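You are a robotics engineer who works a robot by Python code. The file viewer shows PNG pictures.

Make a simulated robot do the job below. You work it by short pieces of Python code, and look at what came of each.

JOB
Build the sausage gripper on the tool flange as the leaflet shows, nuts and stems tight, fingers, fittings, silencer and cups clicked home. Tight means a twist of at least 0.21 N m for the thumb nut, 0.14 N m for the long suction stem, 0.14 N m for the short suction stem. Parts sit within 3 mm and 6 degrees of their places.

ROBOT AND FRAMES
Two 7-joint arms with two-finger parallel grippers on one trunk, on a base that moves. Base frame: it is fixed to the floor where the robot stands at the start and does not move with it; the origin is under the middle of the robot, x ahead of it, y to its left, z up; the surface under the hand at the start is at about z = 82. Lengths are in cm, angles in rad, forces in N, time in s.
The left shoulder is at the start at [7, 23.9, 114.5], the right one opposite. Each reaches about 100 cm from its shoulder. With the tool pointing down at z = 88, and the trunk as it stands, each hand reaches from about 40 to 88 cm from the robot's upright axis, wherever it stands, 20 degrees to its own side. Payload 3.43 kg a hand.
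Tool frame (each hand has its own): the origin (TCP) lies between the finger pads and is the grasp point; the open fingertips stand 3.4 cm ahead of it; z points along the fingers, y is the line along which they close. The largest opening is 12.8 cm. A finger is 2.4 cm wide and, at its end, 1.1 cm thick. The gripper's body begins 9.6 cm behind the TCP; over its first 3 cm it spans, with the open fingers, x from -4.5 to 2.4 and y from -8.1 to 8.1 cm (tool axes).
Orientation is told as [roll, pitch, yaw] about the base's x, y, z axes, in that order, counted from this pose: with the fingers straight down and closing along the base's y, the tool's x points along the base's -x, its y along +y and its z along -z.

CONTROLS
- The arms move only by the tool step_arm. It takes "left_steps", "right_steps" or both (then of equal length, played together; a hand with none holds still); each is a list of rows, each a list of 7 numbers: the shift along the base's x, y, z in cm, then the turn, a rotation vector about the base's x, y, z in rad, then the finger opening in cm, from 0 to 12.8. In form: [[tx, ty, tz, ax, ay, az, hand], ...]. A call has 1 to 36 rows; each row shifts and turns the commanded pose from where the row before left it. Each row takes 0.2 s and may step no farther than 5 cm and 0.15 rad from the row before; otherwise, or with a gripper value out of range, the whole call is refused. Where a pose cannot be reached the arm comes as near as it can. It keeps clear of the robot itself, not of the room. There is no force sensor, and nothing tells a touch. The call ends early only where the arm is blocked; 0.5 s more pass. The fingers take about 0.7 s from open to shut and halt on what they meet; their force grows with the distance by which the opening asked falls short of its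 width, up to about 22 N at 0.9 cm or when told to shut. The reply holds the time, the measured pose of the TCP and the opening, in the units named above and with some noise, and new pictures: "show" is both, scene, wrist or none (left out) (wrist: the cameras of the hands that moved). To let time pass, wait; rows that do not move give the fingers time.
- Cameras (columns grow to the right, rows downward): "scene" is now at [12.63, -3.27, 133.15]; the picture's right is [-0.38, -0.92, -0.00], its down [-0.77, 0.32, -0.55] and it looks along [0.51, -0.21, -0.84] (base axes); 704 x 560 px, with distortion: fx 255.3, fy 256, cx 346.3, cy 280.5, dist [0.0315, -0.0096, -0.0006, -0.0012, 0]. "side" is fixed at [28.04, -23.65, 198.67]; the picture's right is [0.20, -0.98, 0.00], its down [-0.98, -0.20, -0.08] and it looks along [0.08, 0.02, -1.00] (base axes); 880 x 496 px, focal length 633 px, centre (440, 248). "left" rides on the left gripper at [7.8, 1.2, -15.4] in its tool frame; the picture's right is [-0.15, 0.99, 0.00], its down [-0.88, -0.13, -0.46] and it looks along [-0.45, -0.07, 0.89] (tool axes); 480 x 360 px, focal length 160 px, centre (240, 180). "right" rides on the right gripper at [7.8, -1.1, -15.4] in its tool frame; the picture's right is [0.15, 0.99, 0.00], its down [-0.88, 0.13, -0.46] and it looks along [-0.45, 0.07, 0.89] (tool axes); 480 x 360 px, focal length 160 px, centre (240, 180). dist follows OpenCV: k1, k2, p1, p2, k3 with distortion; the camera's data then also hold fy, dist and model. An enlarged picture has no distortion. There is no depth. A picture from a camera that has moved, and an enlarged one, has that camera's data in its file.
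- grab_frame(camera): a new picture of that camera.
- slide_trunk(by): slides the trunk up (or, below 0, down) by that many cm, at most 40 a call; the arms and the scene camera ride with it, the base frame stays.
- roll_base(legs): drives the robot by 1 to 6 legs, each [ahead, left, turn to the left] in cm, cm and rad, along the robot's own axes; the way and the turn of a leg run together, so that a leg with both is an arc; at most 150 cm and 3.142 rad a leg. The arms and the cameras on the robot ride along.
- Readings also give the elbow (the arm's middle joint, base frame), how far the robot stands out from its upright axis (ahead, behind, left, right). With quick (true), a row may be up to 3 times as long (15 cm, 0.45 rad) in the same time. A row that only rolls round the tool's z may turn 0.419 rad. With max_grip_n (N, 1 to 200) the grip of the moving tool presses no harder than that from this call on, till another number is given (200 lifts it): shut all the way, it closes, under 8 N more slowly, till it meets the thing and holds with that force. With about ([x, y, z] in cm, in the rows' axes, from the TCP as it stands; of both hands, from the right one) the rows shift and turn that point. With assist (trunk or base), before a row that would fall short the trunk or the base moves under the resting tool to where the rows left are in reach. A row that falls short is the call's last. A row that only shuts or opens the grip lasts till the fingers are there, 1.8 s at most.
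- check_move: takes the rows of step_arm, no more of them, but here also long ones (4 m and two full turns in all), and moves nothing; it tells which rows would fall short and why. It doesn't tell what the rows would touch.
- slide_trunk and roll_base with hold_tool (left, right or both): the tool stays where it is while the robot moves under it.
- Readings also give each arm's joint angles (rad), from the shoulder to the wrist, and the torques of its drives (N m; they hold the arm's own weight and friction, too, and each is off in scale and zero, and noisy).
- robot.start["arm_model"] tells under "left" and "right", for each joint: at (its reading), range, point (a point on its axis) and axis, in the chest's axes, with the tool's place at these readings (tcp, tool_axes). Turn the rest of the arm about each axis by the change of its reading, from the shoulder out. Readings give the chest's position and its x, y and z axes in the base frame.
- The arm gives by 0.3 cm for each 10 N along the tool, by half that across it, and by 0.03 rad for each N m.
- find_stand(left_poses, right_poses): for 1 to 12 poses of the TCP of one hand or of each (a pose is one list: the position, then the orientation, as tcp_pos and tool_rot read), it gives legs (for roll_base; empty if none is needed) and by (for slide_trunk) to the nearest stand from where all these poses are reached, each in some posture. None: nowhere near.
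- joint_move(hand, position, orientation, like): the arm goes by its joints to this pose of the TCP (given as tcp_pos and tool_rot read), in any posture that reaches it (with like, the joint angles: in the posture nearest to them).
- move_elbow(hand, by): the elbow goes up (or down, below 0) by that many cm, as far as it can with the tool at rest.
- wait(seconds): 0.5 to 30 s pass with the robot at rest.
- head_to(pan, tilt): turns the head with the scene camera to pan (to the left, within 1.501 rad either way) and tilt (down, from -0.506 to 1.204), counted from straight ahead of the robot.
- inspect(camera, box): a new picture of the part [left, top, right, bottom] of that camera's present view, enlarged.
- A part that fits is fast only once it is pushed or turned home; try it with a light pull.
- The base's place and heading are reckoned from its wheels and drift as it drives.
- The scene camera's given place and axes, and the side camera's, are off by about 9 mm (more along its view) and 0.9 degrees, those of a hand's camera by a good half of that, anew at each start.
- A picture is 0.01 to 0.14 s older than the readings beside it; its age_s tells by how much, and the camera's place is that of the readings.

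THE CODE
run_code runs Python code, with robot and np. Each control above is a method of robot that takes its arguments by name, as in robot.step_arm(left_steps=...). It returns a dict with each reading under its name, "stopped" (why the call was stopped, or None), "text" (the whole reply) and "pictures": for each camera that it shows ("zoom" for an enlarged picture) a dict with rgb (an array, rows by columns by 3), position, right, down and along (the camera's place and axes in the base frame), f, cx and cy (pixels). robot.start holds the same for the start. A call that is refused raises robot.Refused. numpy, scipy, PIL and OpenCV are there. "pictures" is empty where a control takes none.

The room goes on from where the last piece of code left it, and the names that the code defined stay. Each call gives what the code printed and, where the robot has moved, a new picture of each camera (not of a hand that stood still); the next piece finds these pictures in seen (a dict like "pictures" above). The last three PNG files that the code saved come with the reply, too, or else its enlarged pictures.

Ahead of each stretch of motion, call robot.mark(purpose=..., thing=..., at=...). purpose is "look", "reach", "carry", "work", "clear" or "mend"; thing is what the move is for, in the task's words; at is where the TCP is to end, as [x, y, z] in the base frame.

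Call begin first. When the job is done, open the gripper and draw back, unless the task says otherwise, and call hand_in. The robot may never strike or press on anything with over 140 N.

Request:
begin()

```text
The code runs in /workdir/runs/start0.
time: 0.0
left_tcp_pos: [60.95, -9.29, 112.96]
left_tool_rot: [0.003, 0.001, -0.001]
left_grip_width: 12.82
left_joint angles: [1.833, 0.002, -1.34, 1.222, -1.396, 1.869, -1.864]
left_joint torques: [24.82, 0.51, 8.84, -0.65, -0.09, 0.0, -0.01]
left_elbow: [48.06, 20.64, 126.33]
right_tcp_pos: [38.61, -53.58, 110.75]
right_tool_rot: [0.003, 0.002, 0.001]
right_grip_width: 12.76
right_joint angles: [0.113, 1.745, 0.325, 2.004, 1.923, -1.883, 0.508]
right_joint torques: [8.25, 21.41, 5.92, -3.69, 0.13, -0.2, -0.22]
right_elbow: [9.18, -65.98, 123.14]
trunk travel left (down, up): [-62.5, 31.5]
robot x, y, heading: [0.08, -0.09, -0.001]
stands out: [65.8, 29.9, 30.0, 74.0]
chest position: [0.35, -0.29, 114.43]
chest axes: [[1.0, 0.0, -0.0034], [0.0, 1.0, 0.0024], [0.0034, -0.0024, 1.0]]
head pan, tilt: [-0.391, 0.984]
at 0 s; pictures: scene, right, left, side
```

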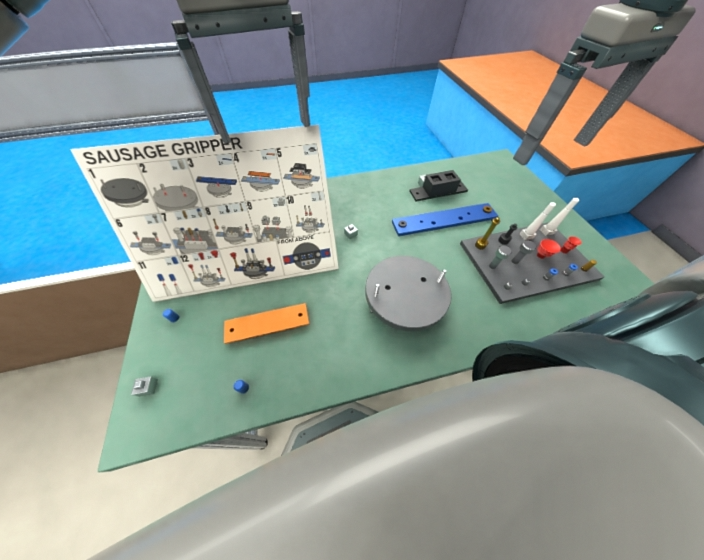

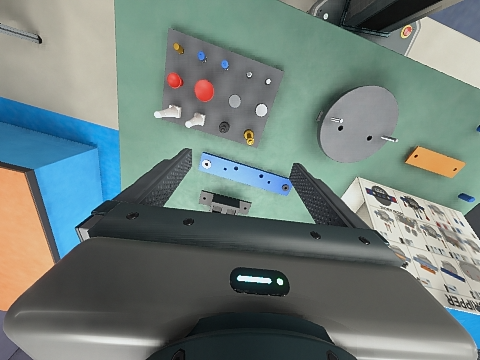

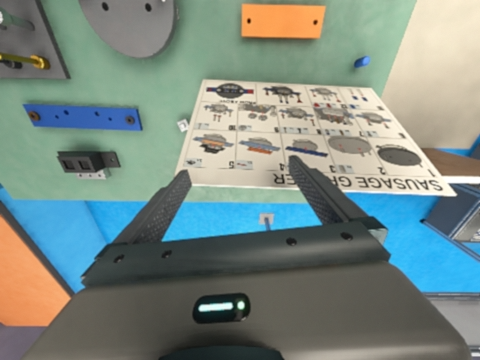

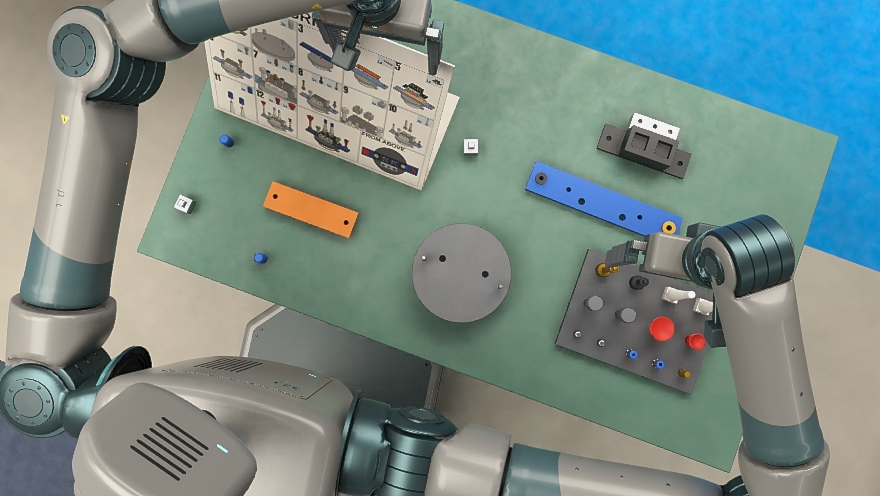

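```python
print(robot.start.keys())
for k,v in robot.start.items():
    if k not in('pictures','text'): print(k,v)
for k,v in robot.start['pictures'].items():
    print(k,{a:b for a,b in v.items() if a!='rgb'})
r=robot.inspect(camera='scene',box=[60,110,360,310])
print(r['text'])
```

```text
dict_keys(['stopped', 'text', 'time', 'left_tcp_pos', 'left_tool_rot', 'left_grip_width', 'left_joint angles', 'left_joint torques', 'left_elbow', 'right_tcp_pos', 'right_tool_rot', 'right_grip_width', 'right_joint angles', 'right_joint torques', 'right_elbow', 'trunk travel left (down, up)', 'robot x, y, heading', 'stands out', 'chest position', 'chest axes', 'head pan, tilt', 'pictures', 'arm_model'])
stopped None
time 0.0
left_tcp_pos [60.95, -9.29, 112.96]
left_tool_rot [0.003, 0.001, -0.001]
left_grip_width 12.82
left_joint angles [1.833, 0.002, -1.34, 1.222, -1.396, 1.869, -1.864]
left_joint torques [24.82, 0.51, 8.84, -0.65, -0.09, 0.0, -0.01]
left_elbow [48.06, 20.64, 126.33]
right_tcp_pos [38.61, -53.58, 110.75]
right_tool_rot [0.003, 0.002, 0.001]
right_grip_width 12.76
right_joint angles [0.113, 1.745, 0.325, 2.004, 1.923, -1.883, 0.508]
right_joint torques [8.25, 21.41, 5.92, -3.69, 0.13, -0.2, -0.22]
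right_elbow [9.18, -65.98, 123.14]
trunk travel left (down, up) [-62.5, 31.5]
robot x, y, heading [0.08, -0.09, -0.001]
stands out [65.8, 29.9, 30.0, 74.0]
chest position [0.35, -0.29, 114.43]
chest axes [[1.0, 0.0, -0.0034], [0.0, 1.0, 0.0024], [0.0034, -0.0024, 1.0]]
head pan, tilt [-0.391, 0.984]
arm_model {'left': {'at': [1.83347, 0.00157, -1.34024, 1.22156, -1.39557, 1.86977, -1.86454], 'range': [[-1.15192, 2.96706], [-0.40143, 2.56563], [-2.56563, 2.56563], [0.03491, 2.51327], [-2.86234, 2.86234], [-2.00713, 2.00713], [-3.00197, 3.00197]], 'point': [[6.61, 16.6, 0.02], [6.61, 24.22, 0.0], [19.01, 24.25, 3.38], [47.75, 21.13, 11.99], [53.74, 12.39, 15.78], [60.03, -8.52, 22.64], [60.07, -8.54, 17.14]], 'axis': [[0.0, -1.0, 0.0024], [-0.2629, 0.0023, 0.9648], [-0.9648, -0.0021, -0.2629], [0.2562, -0.2309, -0.9386], [-0.275, 0.9135, -0.2997], [0.9572, 0.2896, 0.0044], [-0.0058, 0.0039, 1.0]], 'slides': [False, False, False, False, False, False, False], 'tcp': [60.17, -8.61, -0.96], 'tool_axes': [[-1.0, 0.0, -0.0058], [0.0, 1.0, -0.0039], [0.0058, -0.0039, -1.0]]}, 'right': {'at': [0.1131, 1.74463, 0.32411, 2.00364, 1.92423, -1.88251, 0.50772], 'range': [[-1.15192, 2.96706], [-0.40143, 2.56563], [-2.56563, 2.56563], [0.03491, 2.51327], [-2.86234, 2.86234], [-2.00713, 2.00713], [-3.00197, 3.00197]], 'point': [[6.61, -16.05, 0.1], [6.61, -23.67, 0.12], [6.35, -36.32, 2.35], [8.7, -65.66, 8.95], [18.82, -63.51, 13.38], [37.82, -52.89, 20.47], [37.86, -52.91, 14.97]], 'axis': [[0.0, -1.0, 0.0024], [-0.9932, -0.0003, -0.1162], [-0.0201, -0.9845, 0.1742], [-0.4247, 0.1661, 0.8899], [0.8301, 0.4638, 0.3096], [0.486, -0.8739, 0.0062], [0.0057, -0.0039, -1.0]], 'slides': [False, False, False, False, False, False, False], 'tcp': [37.96, -52.98, -3.13], 'tool_axes': [[-1.0, 0.0002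, -0.0057], [0.0002, 1.0, -0.0039], [0.0057, -0.0039, -1.0]]}}
scene {'position': array([ 12.63,  -3.27, 133.15]), 'right': array([-3.803e-01, -9.248e-01, -9.000e-04]), 'down': array([-0.7725,  0.3183, -0.5495]), 'along': array([ 0.5085, -0.2083, -0.8355]), 'f': 255.3, 'cx': 346.3, 'cy': 280.5, 'fy': 256.0, 'dist': array([ 0.0315, -0.0096, -0.0006, -0.0012,  0.    ]), 'model': 'radial', 'age_s': 0.116}
right {'position': array([ 30.99, -54.71, 126.12]), 'right': array([-0.1449,  0.9895,  0.0018]), 'down': array([0.8809, 0.1282, 0.4555]), 'along': array([ 0.4505,  0.0677, -0.8902]), 'f': 159.9, 'cx': 240.0, 'cy': 180.0, 'age_s': 0.099}
left {'position': array([ 53.34,  -7.94, 128.4 ]), 'right': array([ 1.476e-01,  9.890e-01, -3.000e-04]), 'down': array([ 0.8807, -0.1312,  0.4553]), 'along': array([ 0.4503, -0.0674, -0.8904]), 'f': 159.9, 'cx': 240.0, 'cy': 180.0, 'age_s': 0.1}
side {'position': array([ 28.04, -23.65, 198.67]), 'right': array([ 0.2009, -0.9796,  0.    ]), 'down': array([-0.9764, -0.2002, -0.0814]), 'along': array([ 0.0797,  0.0163, -0.9967]), 'f': 633.3, 'cx': 440.0, 'cy': 248.0, 'age_s': 0.115}
2.41 times; it has an f, cx and cy of its own
at 0 s; pictures: 002_zoom.png
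```

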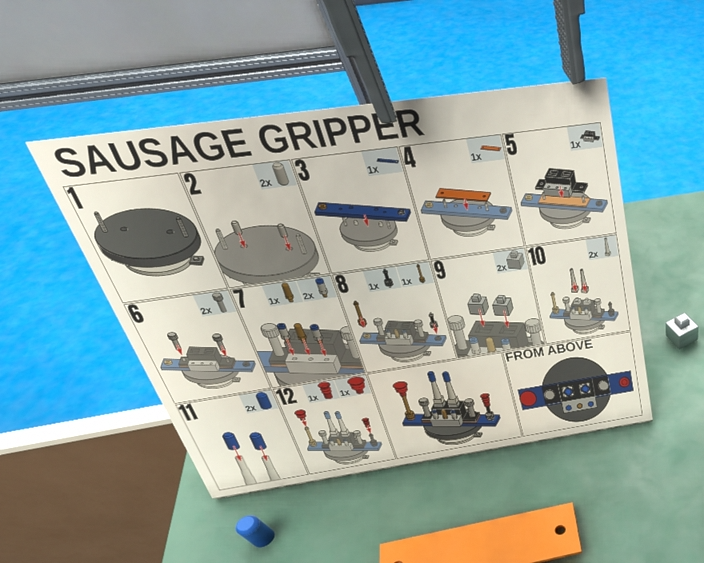

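```python
from PIL import Image
import cv2
def zoom(cam,box,name=None):
    r=robot.inspect(camera=cam,box=list(map(int,box)))
    p=r['pictures']['zoom']
    if name: Image.fromarray(p['rgb']).save(name)
    return p
a=zoom('scene',[80,150,200,240],'a.png')
b=zoom('scene',[175,140,275,215],'b.png')
c=zoom('scene',[235,135,335,215],'c.png')
print(a['rgb'].shape)
```

```text
(563, 704, 3)
at 0 s; pictures: a.png, b.png, c.png
```

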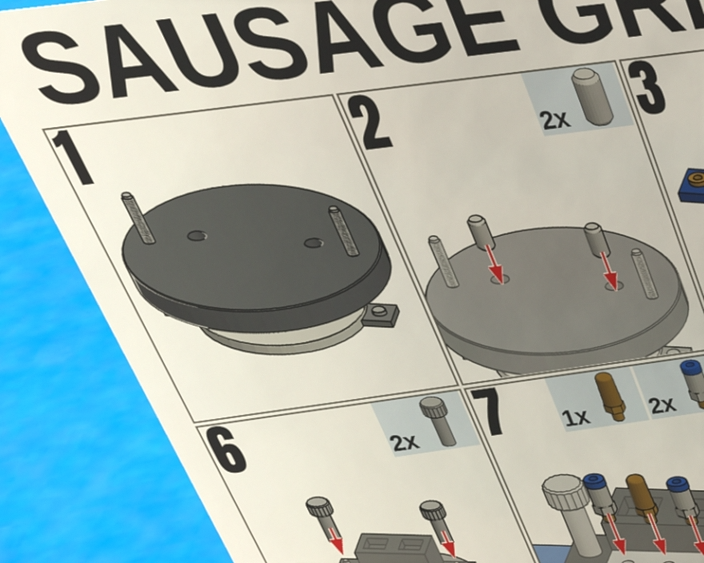

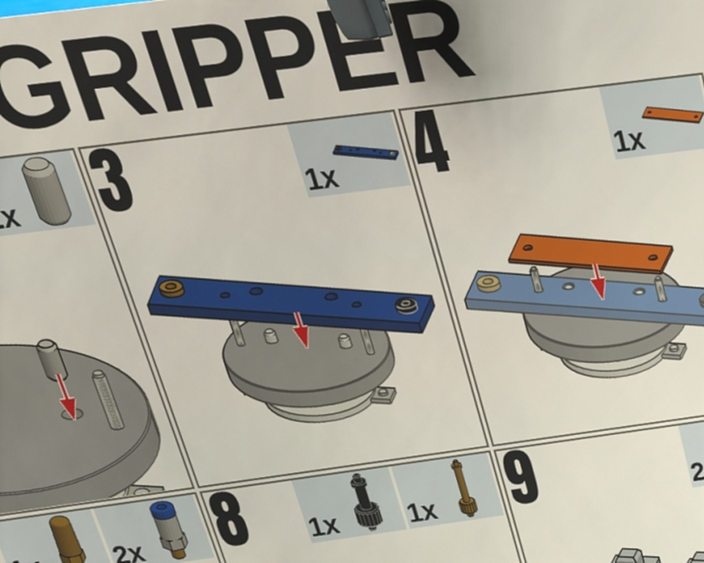

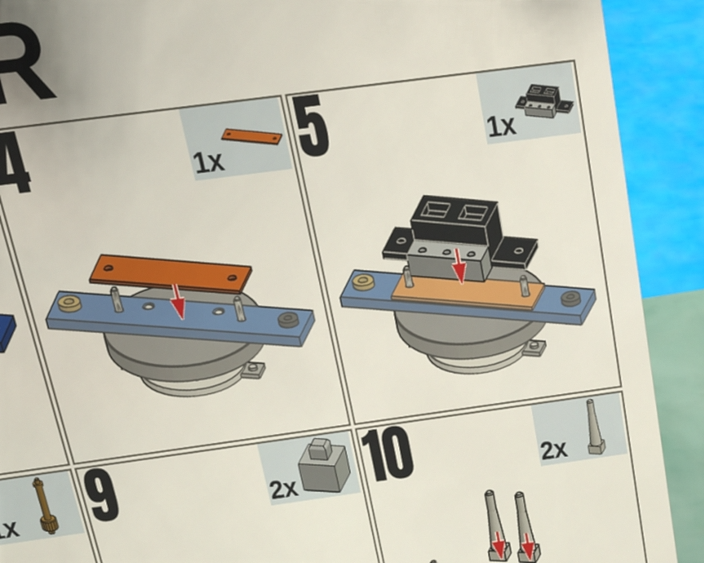

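```python
a=zoom('scene',[110,195,220,275],'a.png')
b=zoom('scene',[195,185,305,260],'b.png')
c=zoom('scene',[140,230,250,305],'c.png')
```

```text
at 0 s; pictures: a.png, b.png, c.png
```

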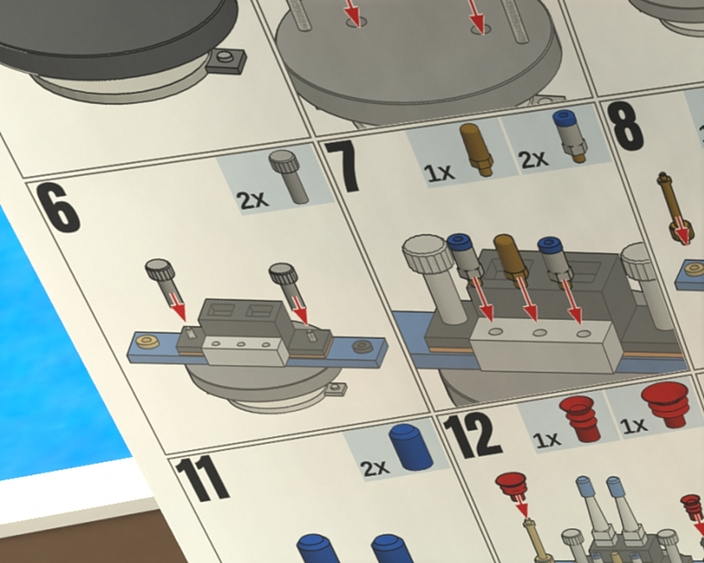

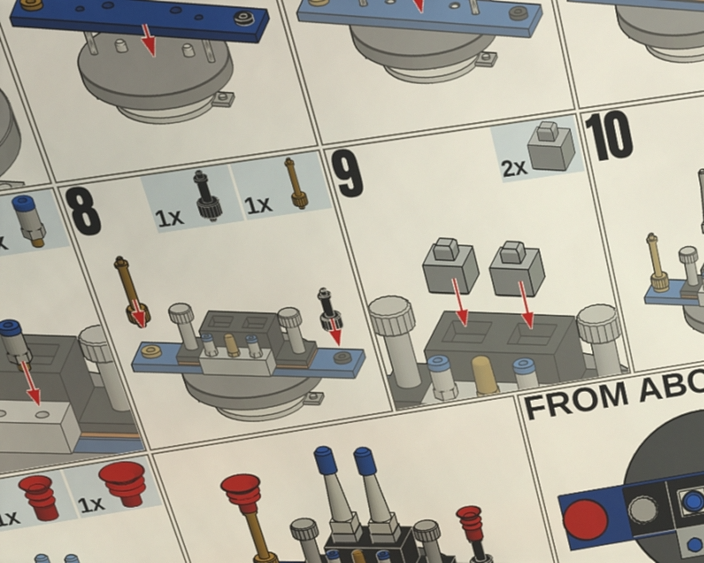

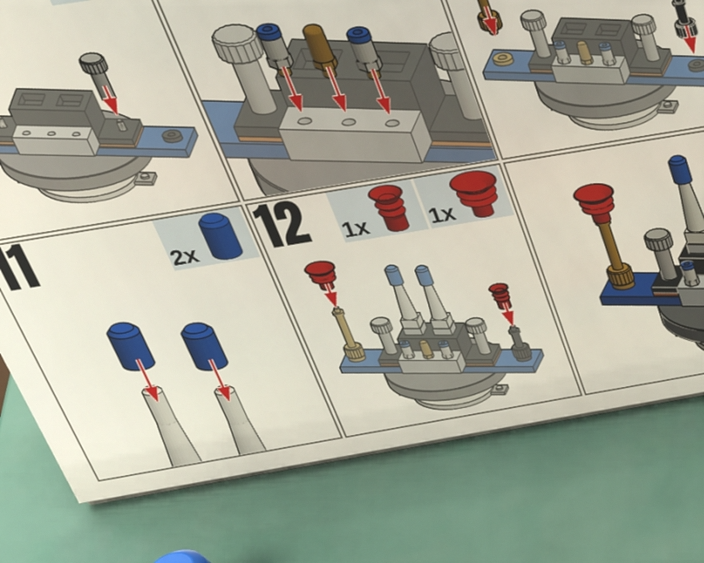

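```python
a=zoom('scene',[225,220,340,295],'a.png')
b=zoom('scene',[450,185,615,315],'b.png')
c=zoom('scene',[380,155,510,245],'c.png')
```

```text
at 0 s; pictures: a.png, b.png, c.png
```

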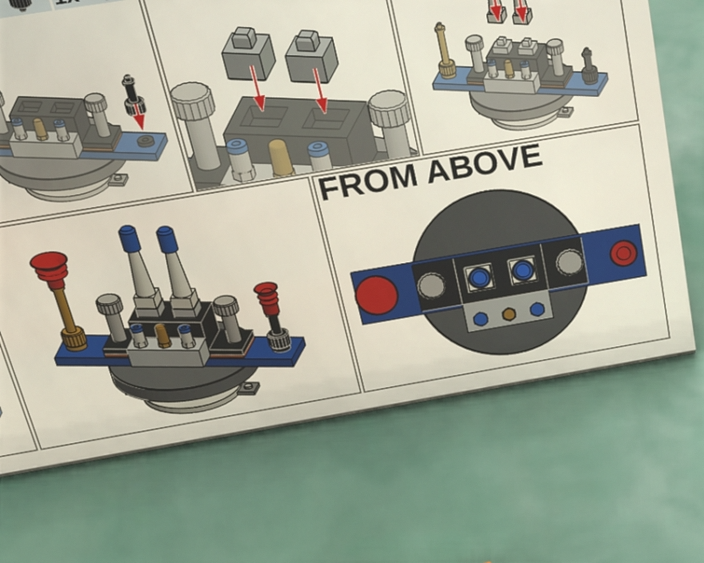

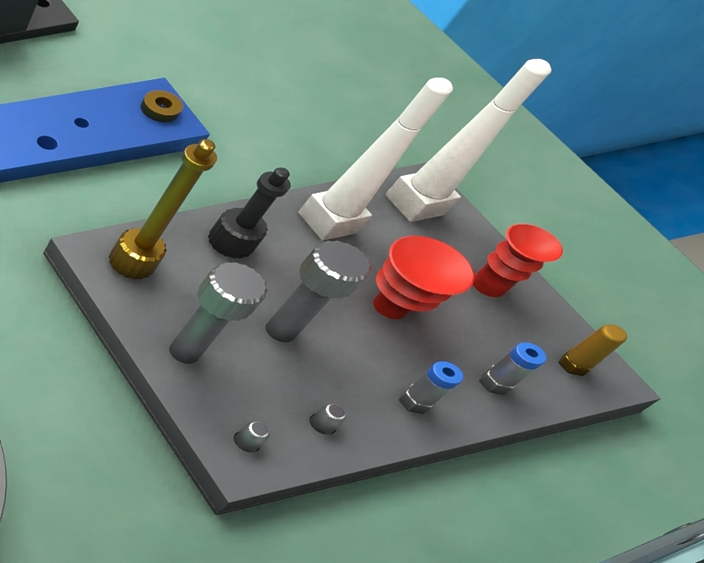

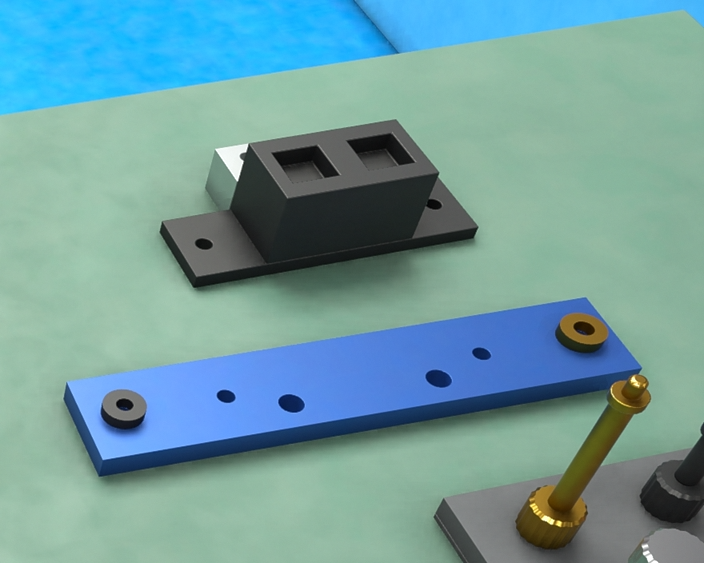

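```python
a=zoom('scene',[350,245,470,340],'a.png')
b=zoom('side',[395,210,535,335],'b.png')
c=zoom('side',[545,235,725,400],'c.png')
```

```text
at 0 s; pictures: a.png, b.png, c.png
```

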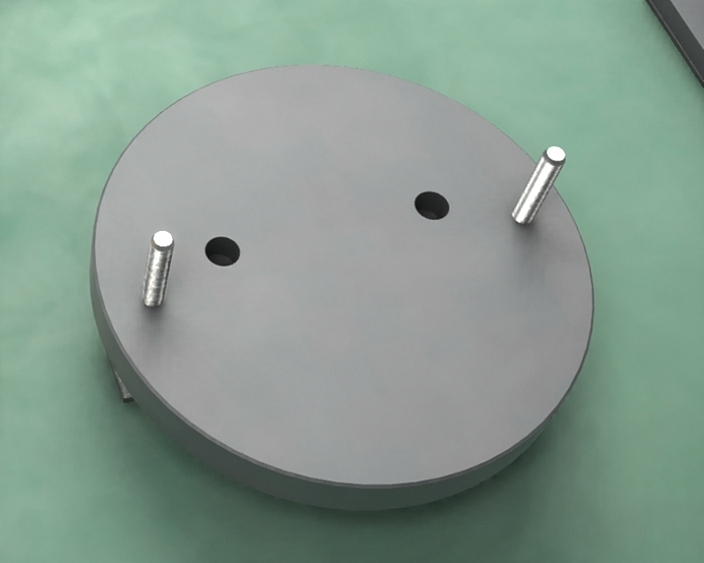

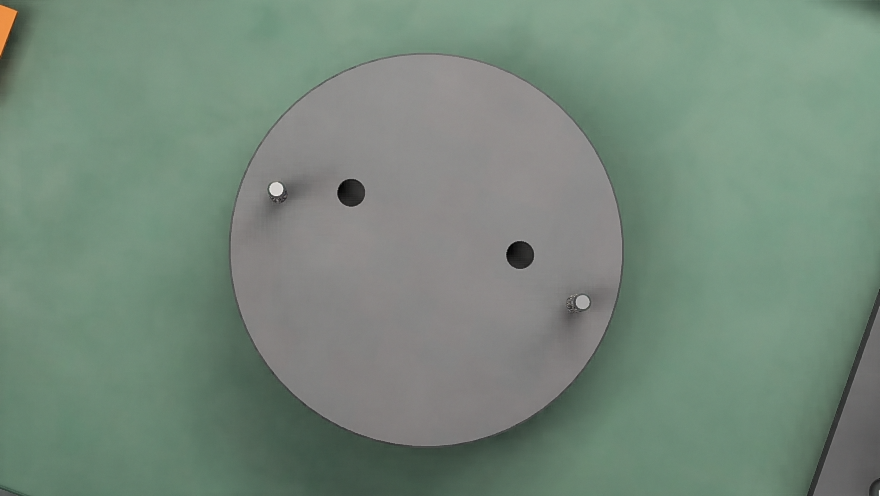

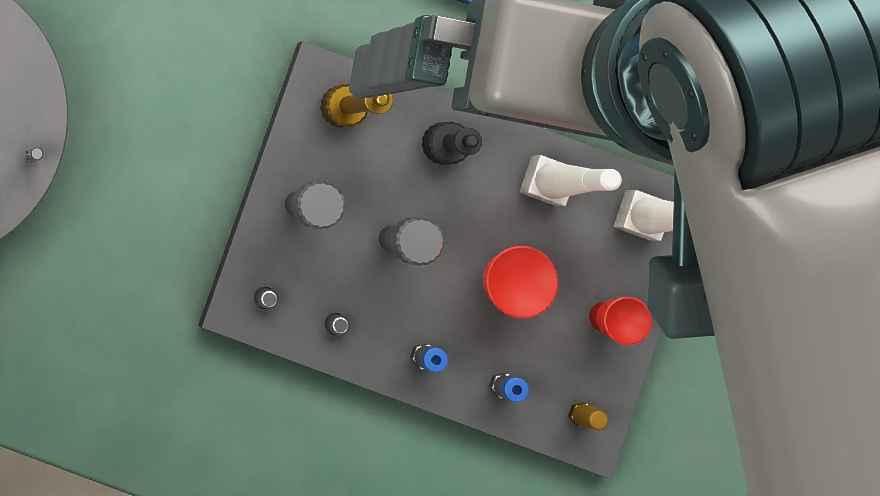

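```python
a=zoom('scene',[120,295,320,410],'a.png')
b=zoom('side',[510,100,710,245],'b.png')
c=zoom('side',[160,120,370,280],'c.png')
```

```text
at 0 s; pictures: a.png, b.png, c.png
```

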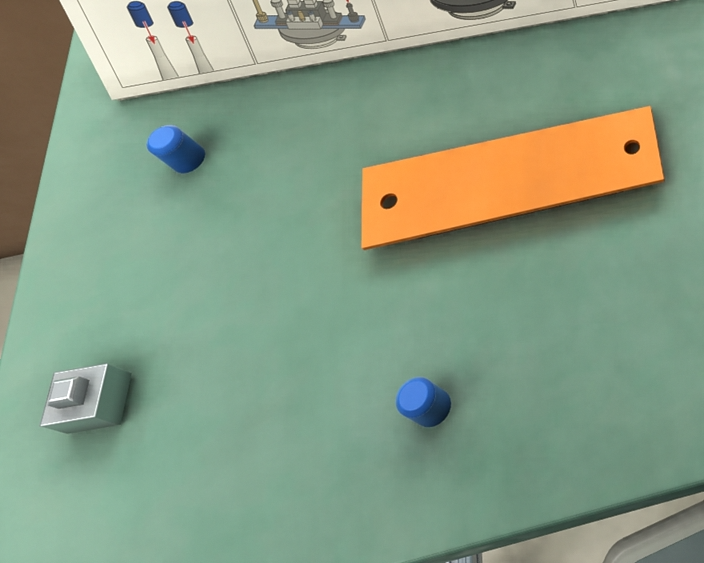

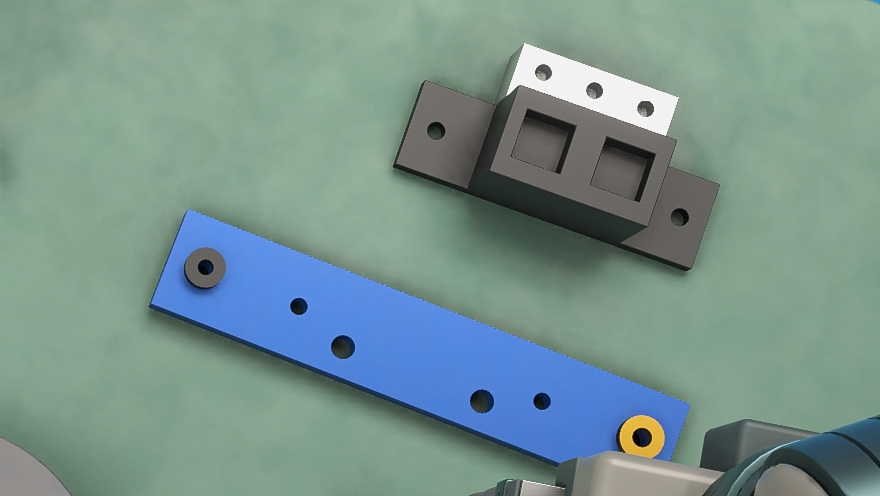

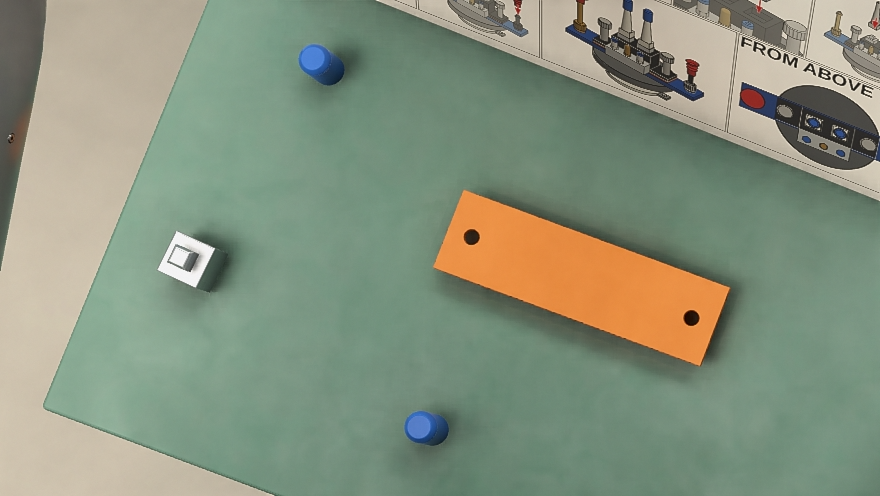

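```python
from scipy.spatial.transform import Rotation as Rot
from scipy.optimize import least_squares
np.set_printoptions(precision=3,suppress=True,linewidth=160)
a=zoom('right',[140,20,300,160],'a.png')
print({k:v for k,v in a.items() if k!='rgb'},a['rgb'].shape)
b=zoom('right',[300,70,420,170],'b.png')
print({k:v for k,v in b.items() if k!='rgb'},b['rgb'].shape)
c=zoom('right',[80,120,400,260],'c.png')
s=zoom('scene',[350,245,470,340])
print({k:v for k,v in s.items() if k!='rgb'},s['rgb'].shape)
s=zoom('side',[395,210,535,335])
print({k:v for k,v in s.items() if k!='rgb'},s['rgb'].shape)
r=robot.grab_frame(camera='right'); print(r.keys()); print(r['text'])
print([m for m in dir(robot) if not m.startswith('_')])
```

```text
{'position': array([ 30.99, -54.71, 126.12]), 'right': array([-0.145,  0.99 ,  0.002]), 'down': array([0.881, 0.128, 0.456]), 'along': array([ 0.451,  0.068, -0.89 ]), 'f': 411.2, 'cx': 291.4, 'cy': 411.4, 'age_s': 0.099} (360, 480, 3)
{'position': array([ 30.99, -54.71, 126.12]), 'right': array([-0.145,  0.99 ,  0.002]), 'down': array([0.881, 0.128, 0.456]), 'along': array([ 0.451,  0.068, -0.89 ]), 'f': 575.7, 'cx': -192.0, 'cy': 396.0, 'age_s': 0.099} (360, 480, 3)
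{'position': array([ 12.63,  -3.27, 133.15]), 'right': array([-0.38 , -0.925, -0.001]), 'down': array([-0.772,  0.318, -0.549]), 'along': array([ 0.508, -0.208, -0.836]), 'f': 1506.0, 'cx': -22.0, 'cy': 211.2, 'age_s': 0.116} (563, 704, 3)
{'position': array([ 28.04, -23.65, 198.67]), 'right': array([ 0.201, -0.98 ,  0.   ]), 'down': array([-0.976, -0.2  , -0.081]), 'along': array([ 0.08 ,  0.016, -0.997]), 'f': 2512.9, 'cx': 340.8, 'cy': 150.8, 'age_s': 0.115} (496, 880, 3)
dict_keys(['stopped', 'text', 'taken', 'pictures'])
taken
['Refused', 'start']
at 0 s; pictures: a.png, b.png, c.png
```

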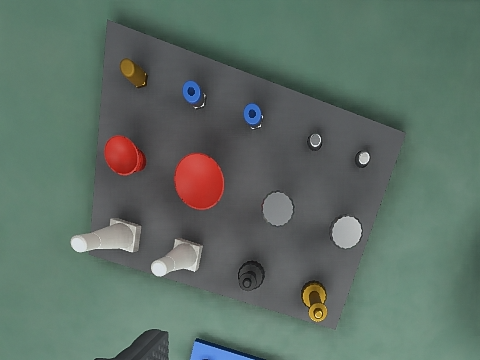

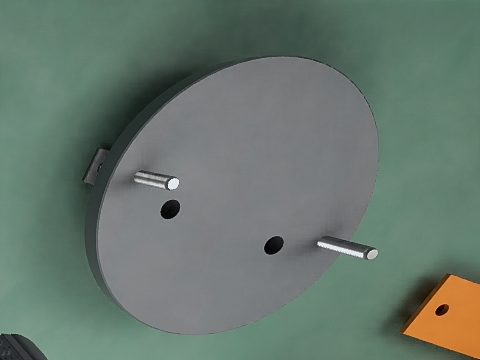

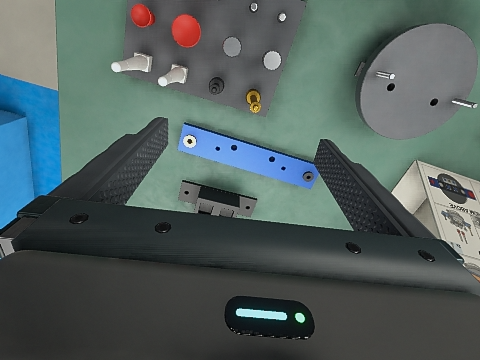

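```python
import time, pickle
SZ={'scene':(704,560),'side':(880,496),'left':(480,360),'right':(480,360)}
F0={'scene':255.3,'side':633.3,'left':159.9,'right':159.9}
C0={'scene':(346.3,280.5),'side':(440,248),'left':(240,180),'right':(240,180)}
def hires(cam,box,mag=6):
    W,H=SZ[cam]; tw,th=W/mag,H/mag
    l,t,r,b=box
    nx=int(np.ceil((r-l)/(tw*0.8))); ny=int(np.ceil((b-t)/(th*0.8)))
    if r-l<=tw*0.95: nx=1
    if b-t<=th*0.95: ny=1
    f=F0[cam]*mag; cx=(C0[cam][0]-l)*mag; cy=(C0[cam][1]-t)*mag
    w,h=int((r-l)*mag),int((b-t)*mag)
    acc=np.zeros((h,w,3),np.float32); wt=np.zeros((h,w),np.float32)
    for i in range(nx):
        for j in range(ny):
            xc=l+(r-l)*(i+.5)/nx; yc=t+(b-t)*(j+.5)/ny
            xc=min(max(xc,tw/2),W-tw/2); yc=min(max(yc,th/2),H-th/2)
            p=zoom(cam,[round(xc-tw/2),round(yc-th/2),round(xc+tw/2),round(yc+th/2)])
            s=f/p['f']
            # continuous coords: pixel centre at +0.5
            M=np.array([[s,0,cx-s*p['cx']+0.5*s-0.5],[0,s,cy-s*p['cy']+0.5*s-0.5]])
            im=cv2.warpAffine(p['rgb'].astype(np.float32),M,(w,h),flags=cv2.INTER_LINEAR,borderMode=cv2.BORDER_REPLICATE)
            hh,ww=p['rgb'].shape[:2]
            m=np.minimum.outer(np.minimum(np.arange(hh),np.arange(hh)[::-1]),np.minimum(np.arange(ww),np.arange(ww)[::-1])).astype(np.float32)+0.01
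            mm=cv2.warpAffine(m,M,(w,h))
            acc+=im*mm[...,None]; wt+=mm
    out=dict(p); out.update(rgb=(acc/np.maximum(wt,1e-6)[...,None]).clip(0,255).astype(np.uint8),f=f,cx=cx,cy=cy,cam=cam)
    return out
t0=time.time()
H0={}
H0['side']=hires('side',[130,100,740,410]); print(time.time()-t0)
H0['scene']=hires('scene',[110,150,630,420]); print(time.time()-t0)
H0['right']=hires('right',[90,0,480,240]); print(time.time()-t0)
H0['left']=hires('left',[0,0,400,240]); print(time.time()-t0)
pickle.dump(H0,open('H0.pkl','wb'))
for k in H0: print(k,H0[k]['rgb'].shape)
Image.fromarray(H0['scene']['rgb']).resize((1560,810)).save('a.png')
Image.fromarray(H0['right']['rgb']).resize((1170,720)).save('b.png')
Image.fromarray(H0['left']['rgb']).resize((1200,720)).save('c.png')
```

```text
35.60851502418518
60.133036613464355
76.94450426101685
92.49311137199402
side (1860, 3660, 3)
scene (1620, 3120, 3)
right (1440, 2340, 3)
left (1440, 2400, 3)
at 0 s; pictures: a.png, b.png, c.png
```

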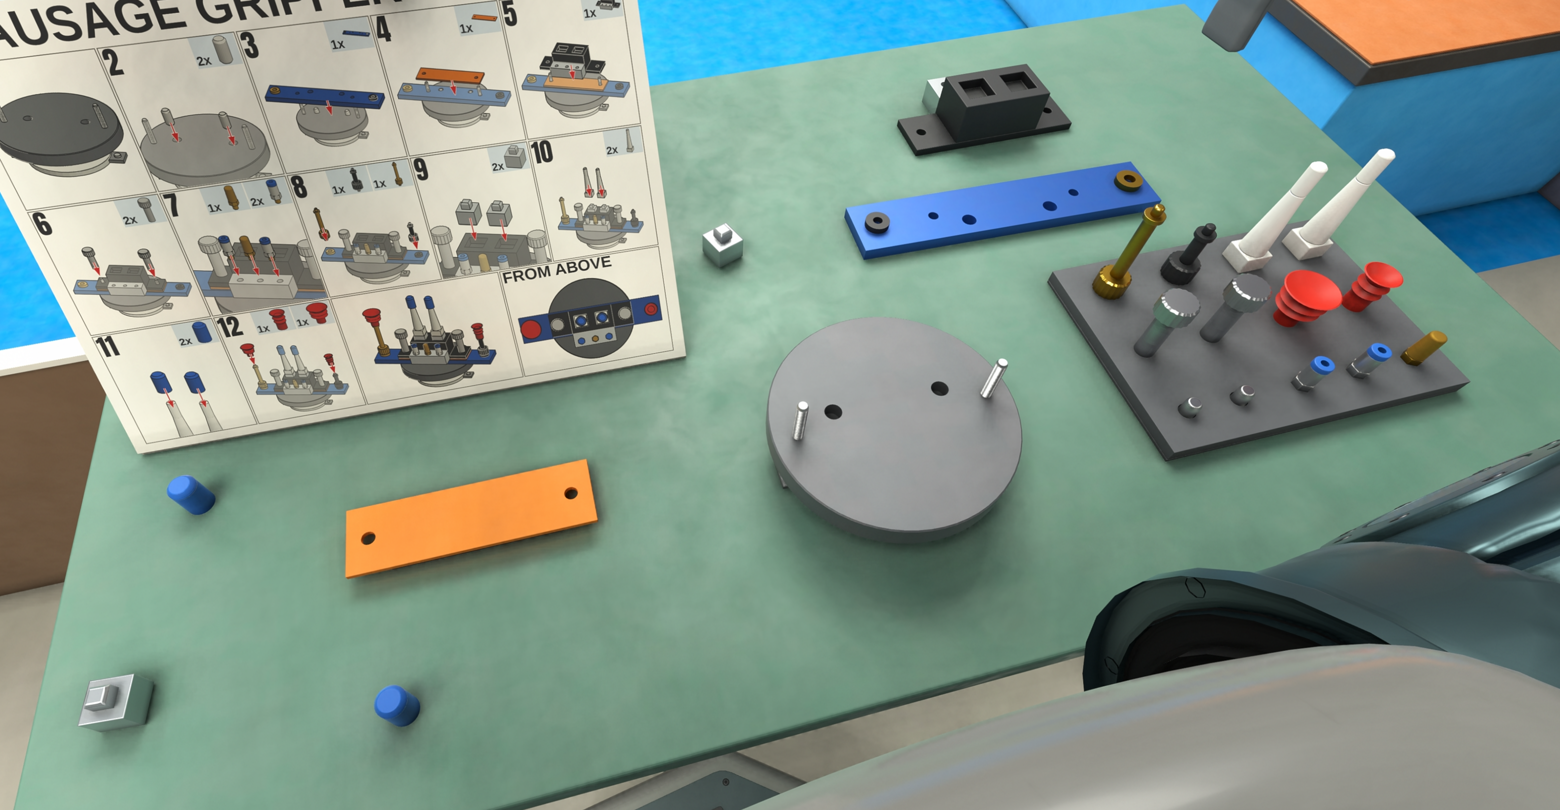

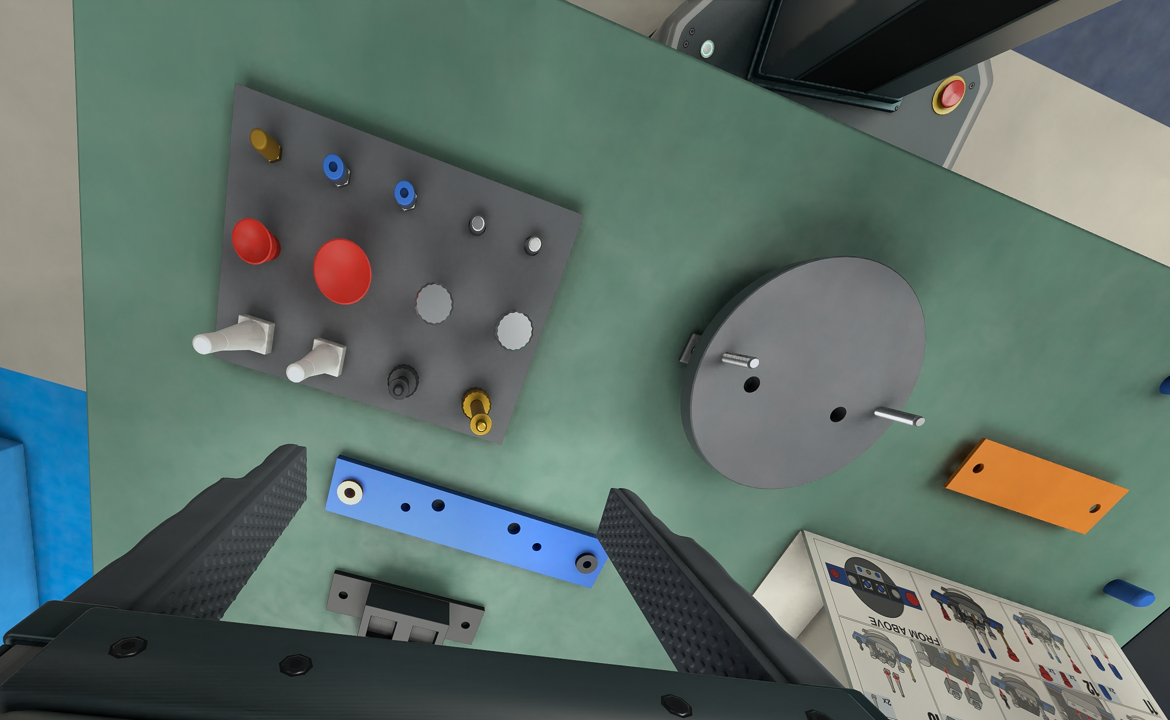

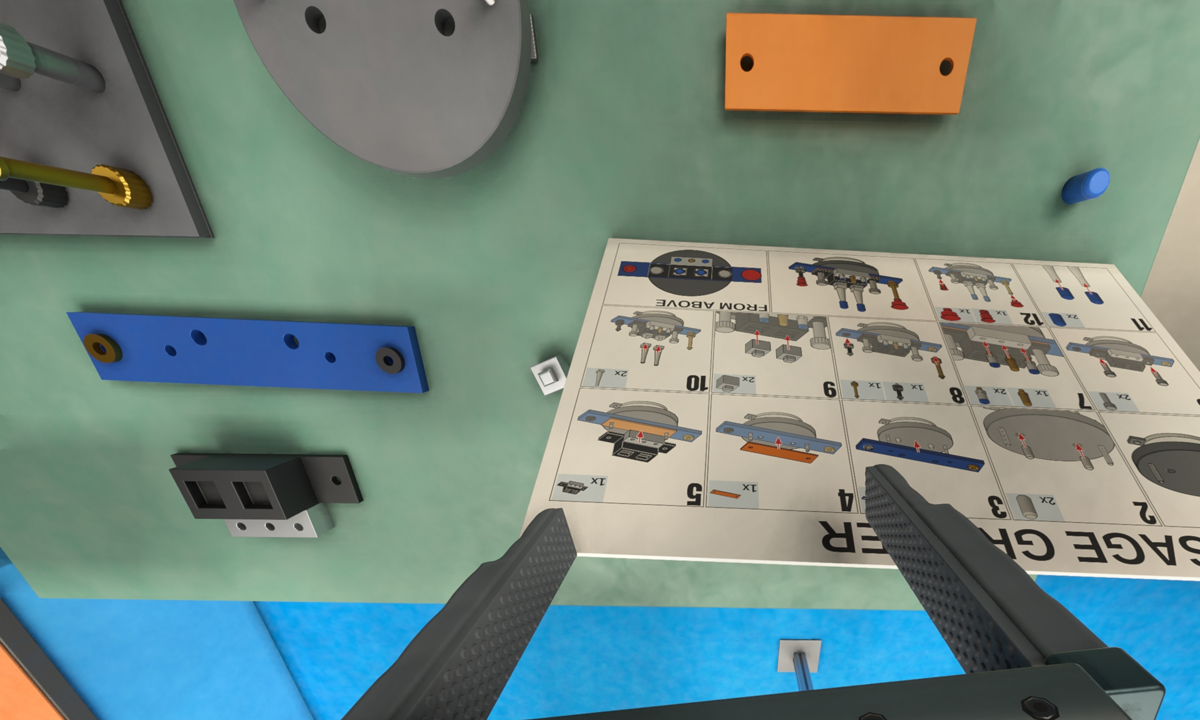

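```python
Image.fromarray(H0['side']['rgb']).resize((1830,930)).save('a.png')
```

```text
at 0 s; pictures: a.png
```

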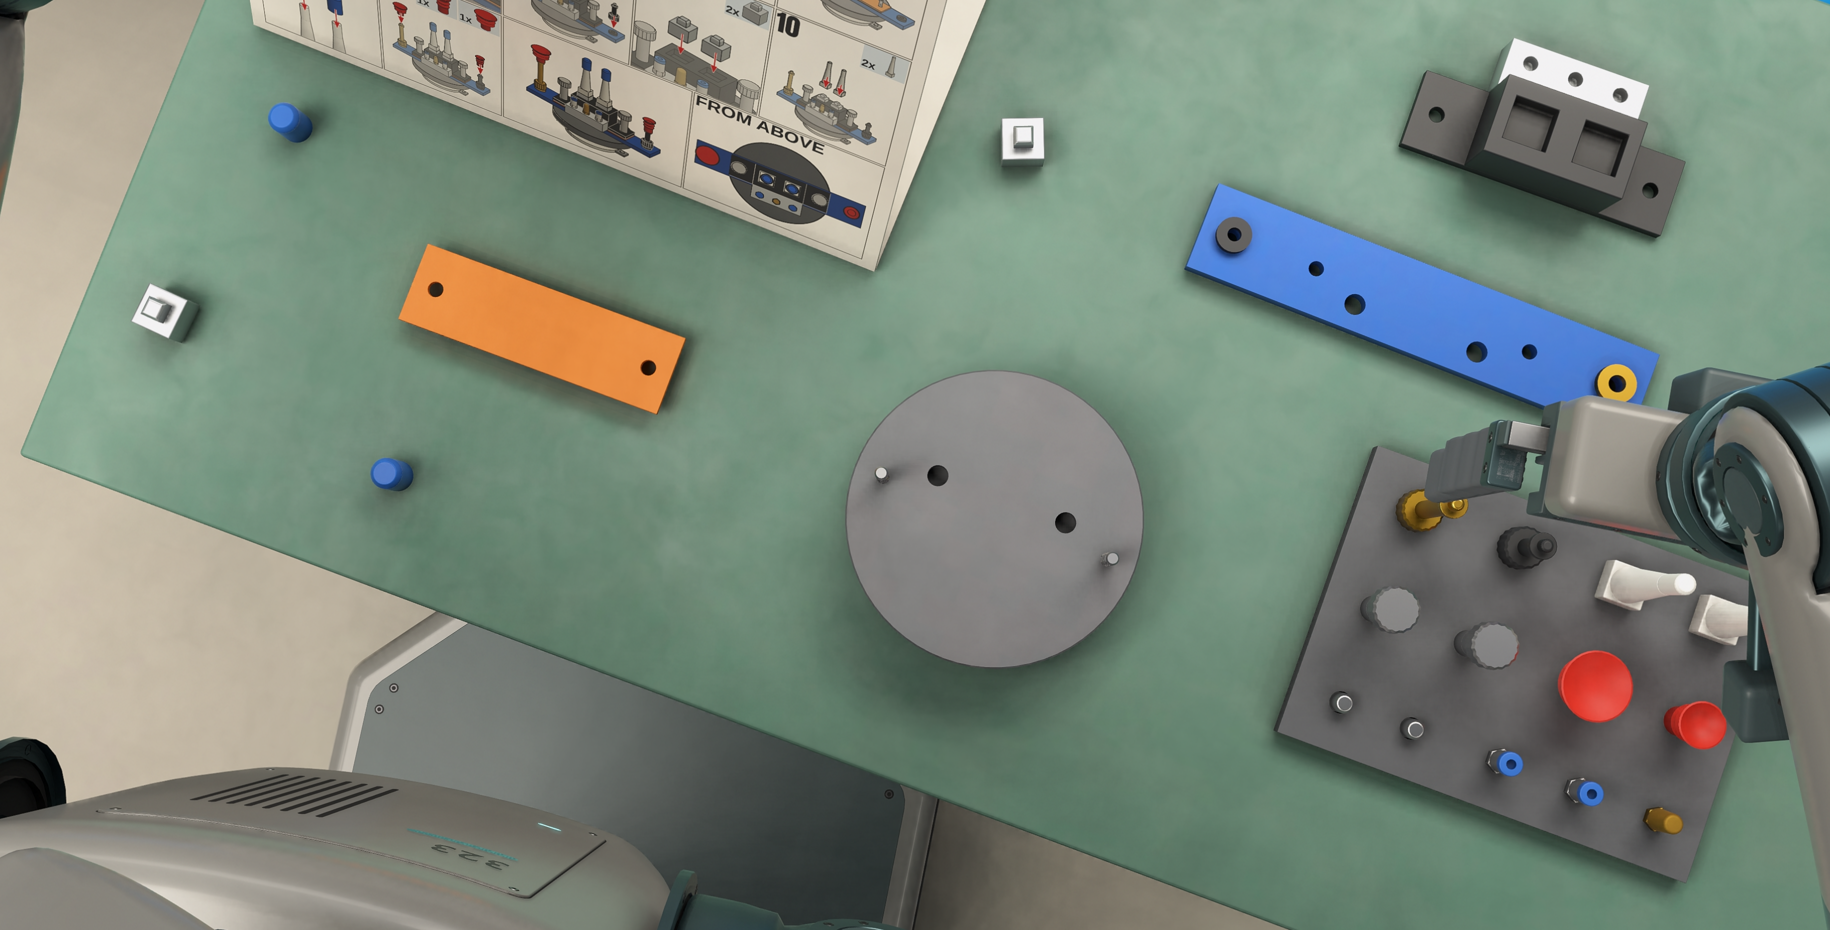

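```python
obs0={
'side':dict(fhL=(937.5,475.5),fhR=(1065.5,522.5),stL=(881,473),stR=(1112.5,558.5),bbK=(1234,234.5),bbG=(1617,383.5),bsK=(1316,268.5),bsG=(1529.5,351.5),bdK=(1355,304),bdG=(1477,351.5),
  eL=(1436.5,114.5),eR=(1650.5,190.5),m1=(1530.5,63.5),m2=(1575.5,79.5),m3=(1620.5,95),oL=(435.5,289),oR=(648,367.5),capA=(284,117.5),capB=(385,473.5),
  pin1=(1344.5,703.5),pin2=(1415.5,729.5),fit1=(1511,764),fit2=(1591.5,794),sil=(1673,823.5),nut1=(1397,610),nut2=(1495.5,646),cupB=(1597,686),cupS=(1702,725),fin1=(1686,584),stemG=(1457.5,505),stemK=(1547.5,546),jawA=(1023.5,135),jawB=(152.5,307.5)),
'scene':dict(fhL=(833.5,411.5),fhR=(939.5,388.5),stL=(803,405.5),stR=(1002.5,363),bbK=(877.5,221.5),bbG=(1128.5,178.5),bsK=(933.5,215.5),bsG=(1073,192),bdK=(969,219.5),bdG=(1049.5,206),
  eL=(921,132),oL=(368,538),oR=(571,493),capA=(182,488),capB=(392,700),pin1=(1194,403),pin2=(1246.5,391),fit1=(1323.5,364),fit2=(1380.5,351),sil=(1438,337),nut1=(1181,303.5),nut2=(1250.5,289.5),cupB=(1312,290),cupS=(1382.5,275.5),fin1=(1318.5,168),fin2=(1386.5,154),stemG=(1160,208),stemK=(1209.5,227),jawA=(724,230),jawB=(97,692)),
'right':dict(fhL=(838,414),fhR=(752,384),stL=(919,421),stR=(753.5,363),bbK=(586.5,564),bbG=(349.5,492.5),bsK=(537,547),bsG=(405.5,507),bdK=(514,528.5),bdG=(438,505.5),eL=(465.5,625),eR=(343,595),oL=(1095,508),oR=(978.5,468),
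  pin1=(535,244),pin2=(478,223.5),fit1=(404.5,193),fit2=(333.5,166.5),sil=(258.5,138),nut1=(514.5,331),nut2=(433.5,303.5),cupB=(342.5,271.5),cupS=(252,241),fin1=(295.5,373),fin2=(202.5,344),stemG=(481.5,426),stemK=(398,391)),
'left':dict(fhL=(444.5,22),fhR=(315.5,20),bbK=(389,359),bbG=(100,347.5),bsK=(330.5,357),bsG=(170.5,350.5),bdK=(291.5,341.5),bdG=(199,337.5),eL=(336.5,480.5),m1=(298.5,527),m2=(270.5,526.5),m3=(242,526.5),oL=(946.5,66.5),oR=(747,62.5),capA=(1099,182),jawA=(546.5,378)),
}
def camR(p): return np.array([p['right'],p['down'],p['along']]).T   # cam->base
def adj(p,d):
    # d: 3 shift (cam axes, cm), 3 rot (cam axes)
    R=camR(p); U,_,Vt=np.linalg.svd(R); R=U@Vt
    q=dict(p); q['position']=np.array(p['position'])+R@d[:3]; R2=R@Rot.from_rotvec(d[3:6]).as_matrix()
    q['right'],q['down'],q['along']=R2.T
    return q
def proj(p,X):
    X=np.atleast_2d(X); c=(X-p['position'])@camR(p)
    return np.c_[p['cx']+p['f']*c[:,0]/c[:,2],p['cy']+p['f']*c[:,1]/c[:,2]]
def ray(p,uv):
    uv=np.atleast_2d(uv).astype(float)
    d=np.c_[(uv[:,0]-p['cx'])/p['f'],(uv[:,1]-p['cy'])/p['f'],np.ones(len(uv))]@camR(p).T
    return d/np.linalg.norm(d,axis=1)[:,None]
def onz(p,uv,z):
    d=ray(p,uv); t=(z-p['position'][2])/d[:,2]
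    return p['position']+d*t[:,None]
def tri(lst):
    A=np.zeros((3,3));b=np.zeros(3)
    for p,uv in lst:
        d=ray(p,uv)[0]; M=np.eye(3)-np.outer(d,d); A+=M; b+=M@p['position']
    return np.linalg.solve(A,b)
cams=['side','scene','right','left']
names=sorted({n for c in cams for n in obs0[c]})
O={c:{n:np.array(v)*2 for n,v in obs0[c].items()} for c in cams}
X0={n:tri([(H0[c],O[c][n]) for c in cams if n in O[c]]) for n in names}
sig={'side':(0.6,0.01),'scene':(0.6,0.01),'right':(0.3,0.005),'left':(0.3,0.005)}
def res(v):
    r=[]
    P=v[24:].reshape(-1,3)
    for i,c in enumerate(cams):
        d=v[6*i:6*i+6]; p=adj(H0[c],d)
        ns=list(O[c]); r.append(((proj(p,P[[names.index(n) for n in ns]])-np.array([O[c][n] for n in ns]))/1.0).ravel())
        r.append(d[:3]/sig[c][0]); r.append(d[3:]/sig[c][1])
    return np.concatenate(r)
v0=np.r_[np.zeros(24),np.array([X0[n] for n in names]).ravel()]
s=least_squares(res,v0,loss='soft_l1',x_scale='jac')
D={c:s.x[6*i:6*i+6] for i,c in enumerate(cams)}
X={n:s.x[24+3*i:27+3*i] for i,n in enumerate(names)}
for c in cams: print(c,D[c][:3],np.degrees(D[c][3:]))
for n in names: print(n,X[n],[ (c,np.round(proj(adj(H0[c],D[c]),X[n])[0]-O[c][n],1).tolist()) for c in cams if n in O[c]])
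```

```text
side [ 0.285 -0.027  0.044] [ 0.163 -0.207  0.442]
scene [0.214 0.188 0.507] [0.291 0.17  0.855]
right [-0.176  0.371 -0.016] [ 0.055 -0.203  0.45 ]
left [ 0.264 -0.404 -0.129] [ 0.067  0.103 -0.286]
bbG [ 49.301 -61.931  83.365] [('side', [-0.0, 0.4]), ('scene', [1.8, 0.3]), ('right', [0.8, 0.4]), ('left', [0.2, 1.1])]
bbK [ 53.861 -37.383  83.323] [('side', [-0.0, 0.4]), ('scene', [0.1, -0.2]), ('right', [0.5, -0.8]), ('left', [-0.0, 2.8])]
bdG [ 49.71  -53.384  82.787] [('side', [0.1, 0.1]), ('scene', [0.3, -0.3]), ('right', [0.3, -0.1]), ('left', [0.3, 0.0])]
bdK [ 51.164 -45.517  82.807] [('side', [-0.1, -0.1]), ('scene', [-0.0, 0.1]), ('right', [-0.2, 0.0]), ('left', [-0.1, -0.1])]
bsG [ 50.326 -56.531  82.816] [('side', [0.1, 0.0]), ('scene', [0.6, 0.1]), ('right', [0.2, 0.6]), ('left', [0.3, -0.1])]
bsK [ 52.868 -42.77   82.846] [('side', [-0.1, -0.1]), ('scene', [-0.5, 0.3]), ('right', [0.0, -0.4]), ('left', [-0.6, 0.4])]
capA [49.523 21.278 84.389] [('side', [-3.4, 0.5]), ('scene', [-0.1, -0.8]), ('left', [-1.6, 0.1])]
capB [29.393 10.26  84.538] [('side', [1.1, 0.2]), ('scene', [-1.0, 0.1])]
cupB [ 30.916 -62.668  86.497] [('side', [-0.1, 0.5]), ('scene', [0.3, 0.2]), ('right', [0.0, 1.3])]
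cupS [ 29.868 -69.08   86.437] [('side', [0.2, 0.7]), ('scene', [-0.2, -0.1]), ('right', [0.2, 0.4])]
eL [ 63.959 -48.476  82.396] [('side', [-0.2, -0.3]), ('scene', [0.0, 0.5]), ('right', [0.0, -0.2]), ('left', [-0.6, 0.3])]
eR [ 61.778 -62.318  82.387] [('side', [0.1, -0.0]), ('right', [0.2, -0.1])]
fhL [ 35.54  -22.45   87.165] [('side', [0.7, 0.0]), ('scene', [-0.1, 0.6]), ('right', [0.5, 0.4]), ('left', [0.0, 0.1])]
fhR [ 34.283 -30.339  87.131] [('side', [0.3, -0.1]), ('scene', [0.3, 0.1]), ('right', [-0.2, 0.8]), ('left', [0.5, -0.6])]
fin1 [ 37.237 -64.242  93.166] [('side', [-0.7, -0.0]), ('scene', [-0.1, -0.2]), ('right', [-0.9, -0.0])]
fin2 [ 36.237 -70.028  93.32 ] [('scene', [0.2, 0.2]), ('right', [0.0, 0.2])]
fit1 [ 25.483 -58.751  85.659] [('side', [-0.2, -0.0]), ('scene', [-0.4, -0.4]), ('right', [-0.3, -0.5])]
fit2 [ 24.677 -63.677  85.644] [('side', [-0.2, 0.1]), ('scene', [-0.3, -0.3]), ('right', [-0.3, -0.2])]
jawA [ 57.134 -23.533  84.736] [('side', [0.4, -0.0]), ('scene', [-2.0, 0.1]), ('left', [-0.4, -0.3])]
jawB [36.474 26.014 85.301] [('side', [0.4, -0.1]), ('scene', [-0.3, 0.2])]
m1 [ 67.664 -53.222  84.163] [('side', [0.0, -0.1]), ('left', [-0.0, -0.2])]
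m2 [ 67.237 -56.122  84.071] [('side', [0.0, -0.1]), ('left', [-0.0, -0.2])]
m3 [ 66.808 -58.984  84.087] [('side', [0.0, -0.2]), ('left', [-0.0, -0.4])]
nut1 [ 32.929 -49.878  88.784] [('side', [-0.4, 0.0]), ('scene', [-0.6, -1.1]), ('right', [-0.6, -1.2])]
nut2 [ 32.    -55.849  88.557] [('side', [-0.3, 0.1]), ('scene', [-0.2, -0.4]), ('right', [-0.4, -0.2])]
oL [41.084 10.091 83.354] [('side', [-0.7, 0.0]), ('scene', [2.4, -0.3]), ('right', [-0.6, 0.4]), ('left', [0.9, -0.3])]
oR [38.867 -3.715 83.302] [('side', [-0.3, -0.1]), ('scene', [0.6, -0.2]), ('right', [-0.3, 0.1]), ('left', [0.4, -0.3])]
pin1 [ 27.054 -48.886  84.083] [('side', [-0.1, -0.3]), ('scene', [0.1, -0.0]), ('right', [-0.1, -0.2])]
pin2 [ 26.352 -53.334  84.028] [('side', [0.2, -0.0]), ('scene', [-0.3, -0.1]), ('right', [0.1, -0.3])]
sil [ 23.871 -68.591  85.806] [('side', [0.1, 2.0]), ('scene', [-0.3, -0.4]), ('right', [0.2, 0.5])]
stL [ 34.823 -19.313  90.86 ] [('side', [0.5, -0.4]), ('scene', [0.3, 1.7]), ('right', [0.4, 0.7])]
stR [ 32.606 -33.13   90.82 ] [('side', [0.7, -0.5]), ('scene', [-0.2, 0.4]), ('right', [0.4, -0.3])]
stemG [ 39.229 -51.396  92.18 ] [('side', [0.2, -0.6]), ('scene', [0.2, 0.2]), ('right', [0.3, -0.4])]
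stemK [ 38.296 -57.804  88.572] [('side', [-0.5, -1.6]), ('scene', [0.9, 0.2]), ('right', [-0.3, -0.5])]
at 0 s; pictures: none, as the robot has not moved
```

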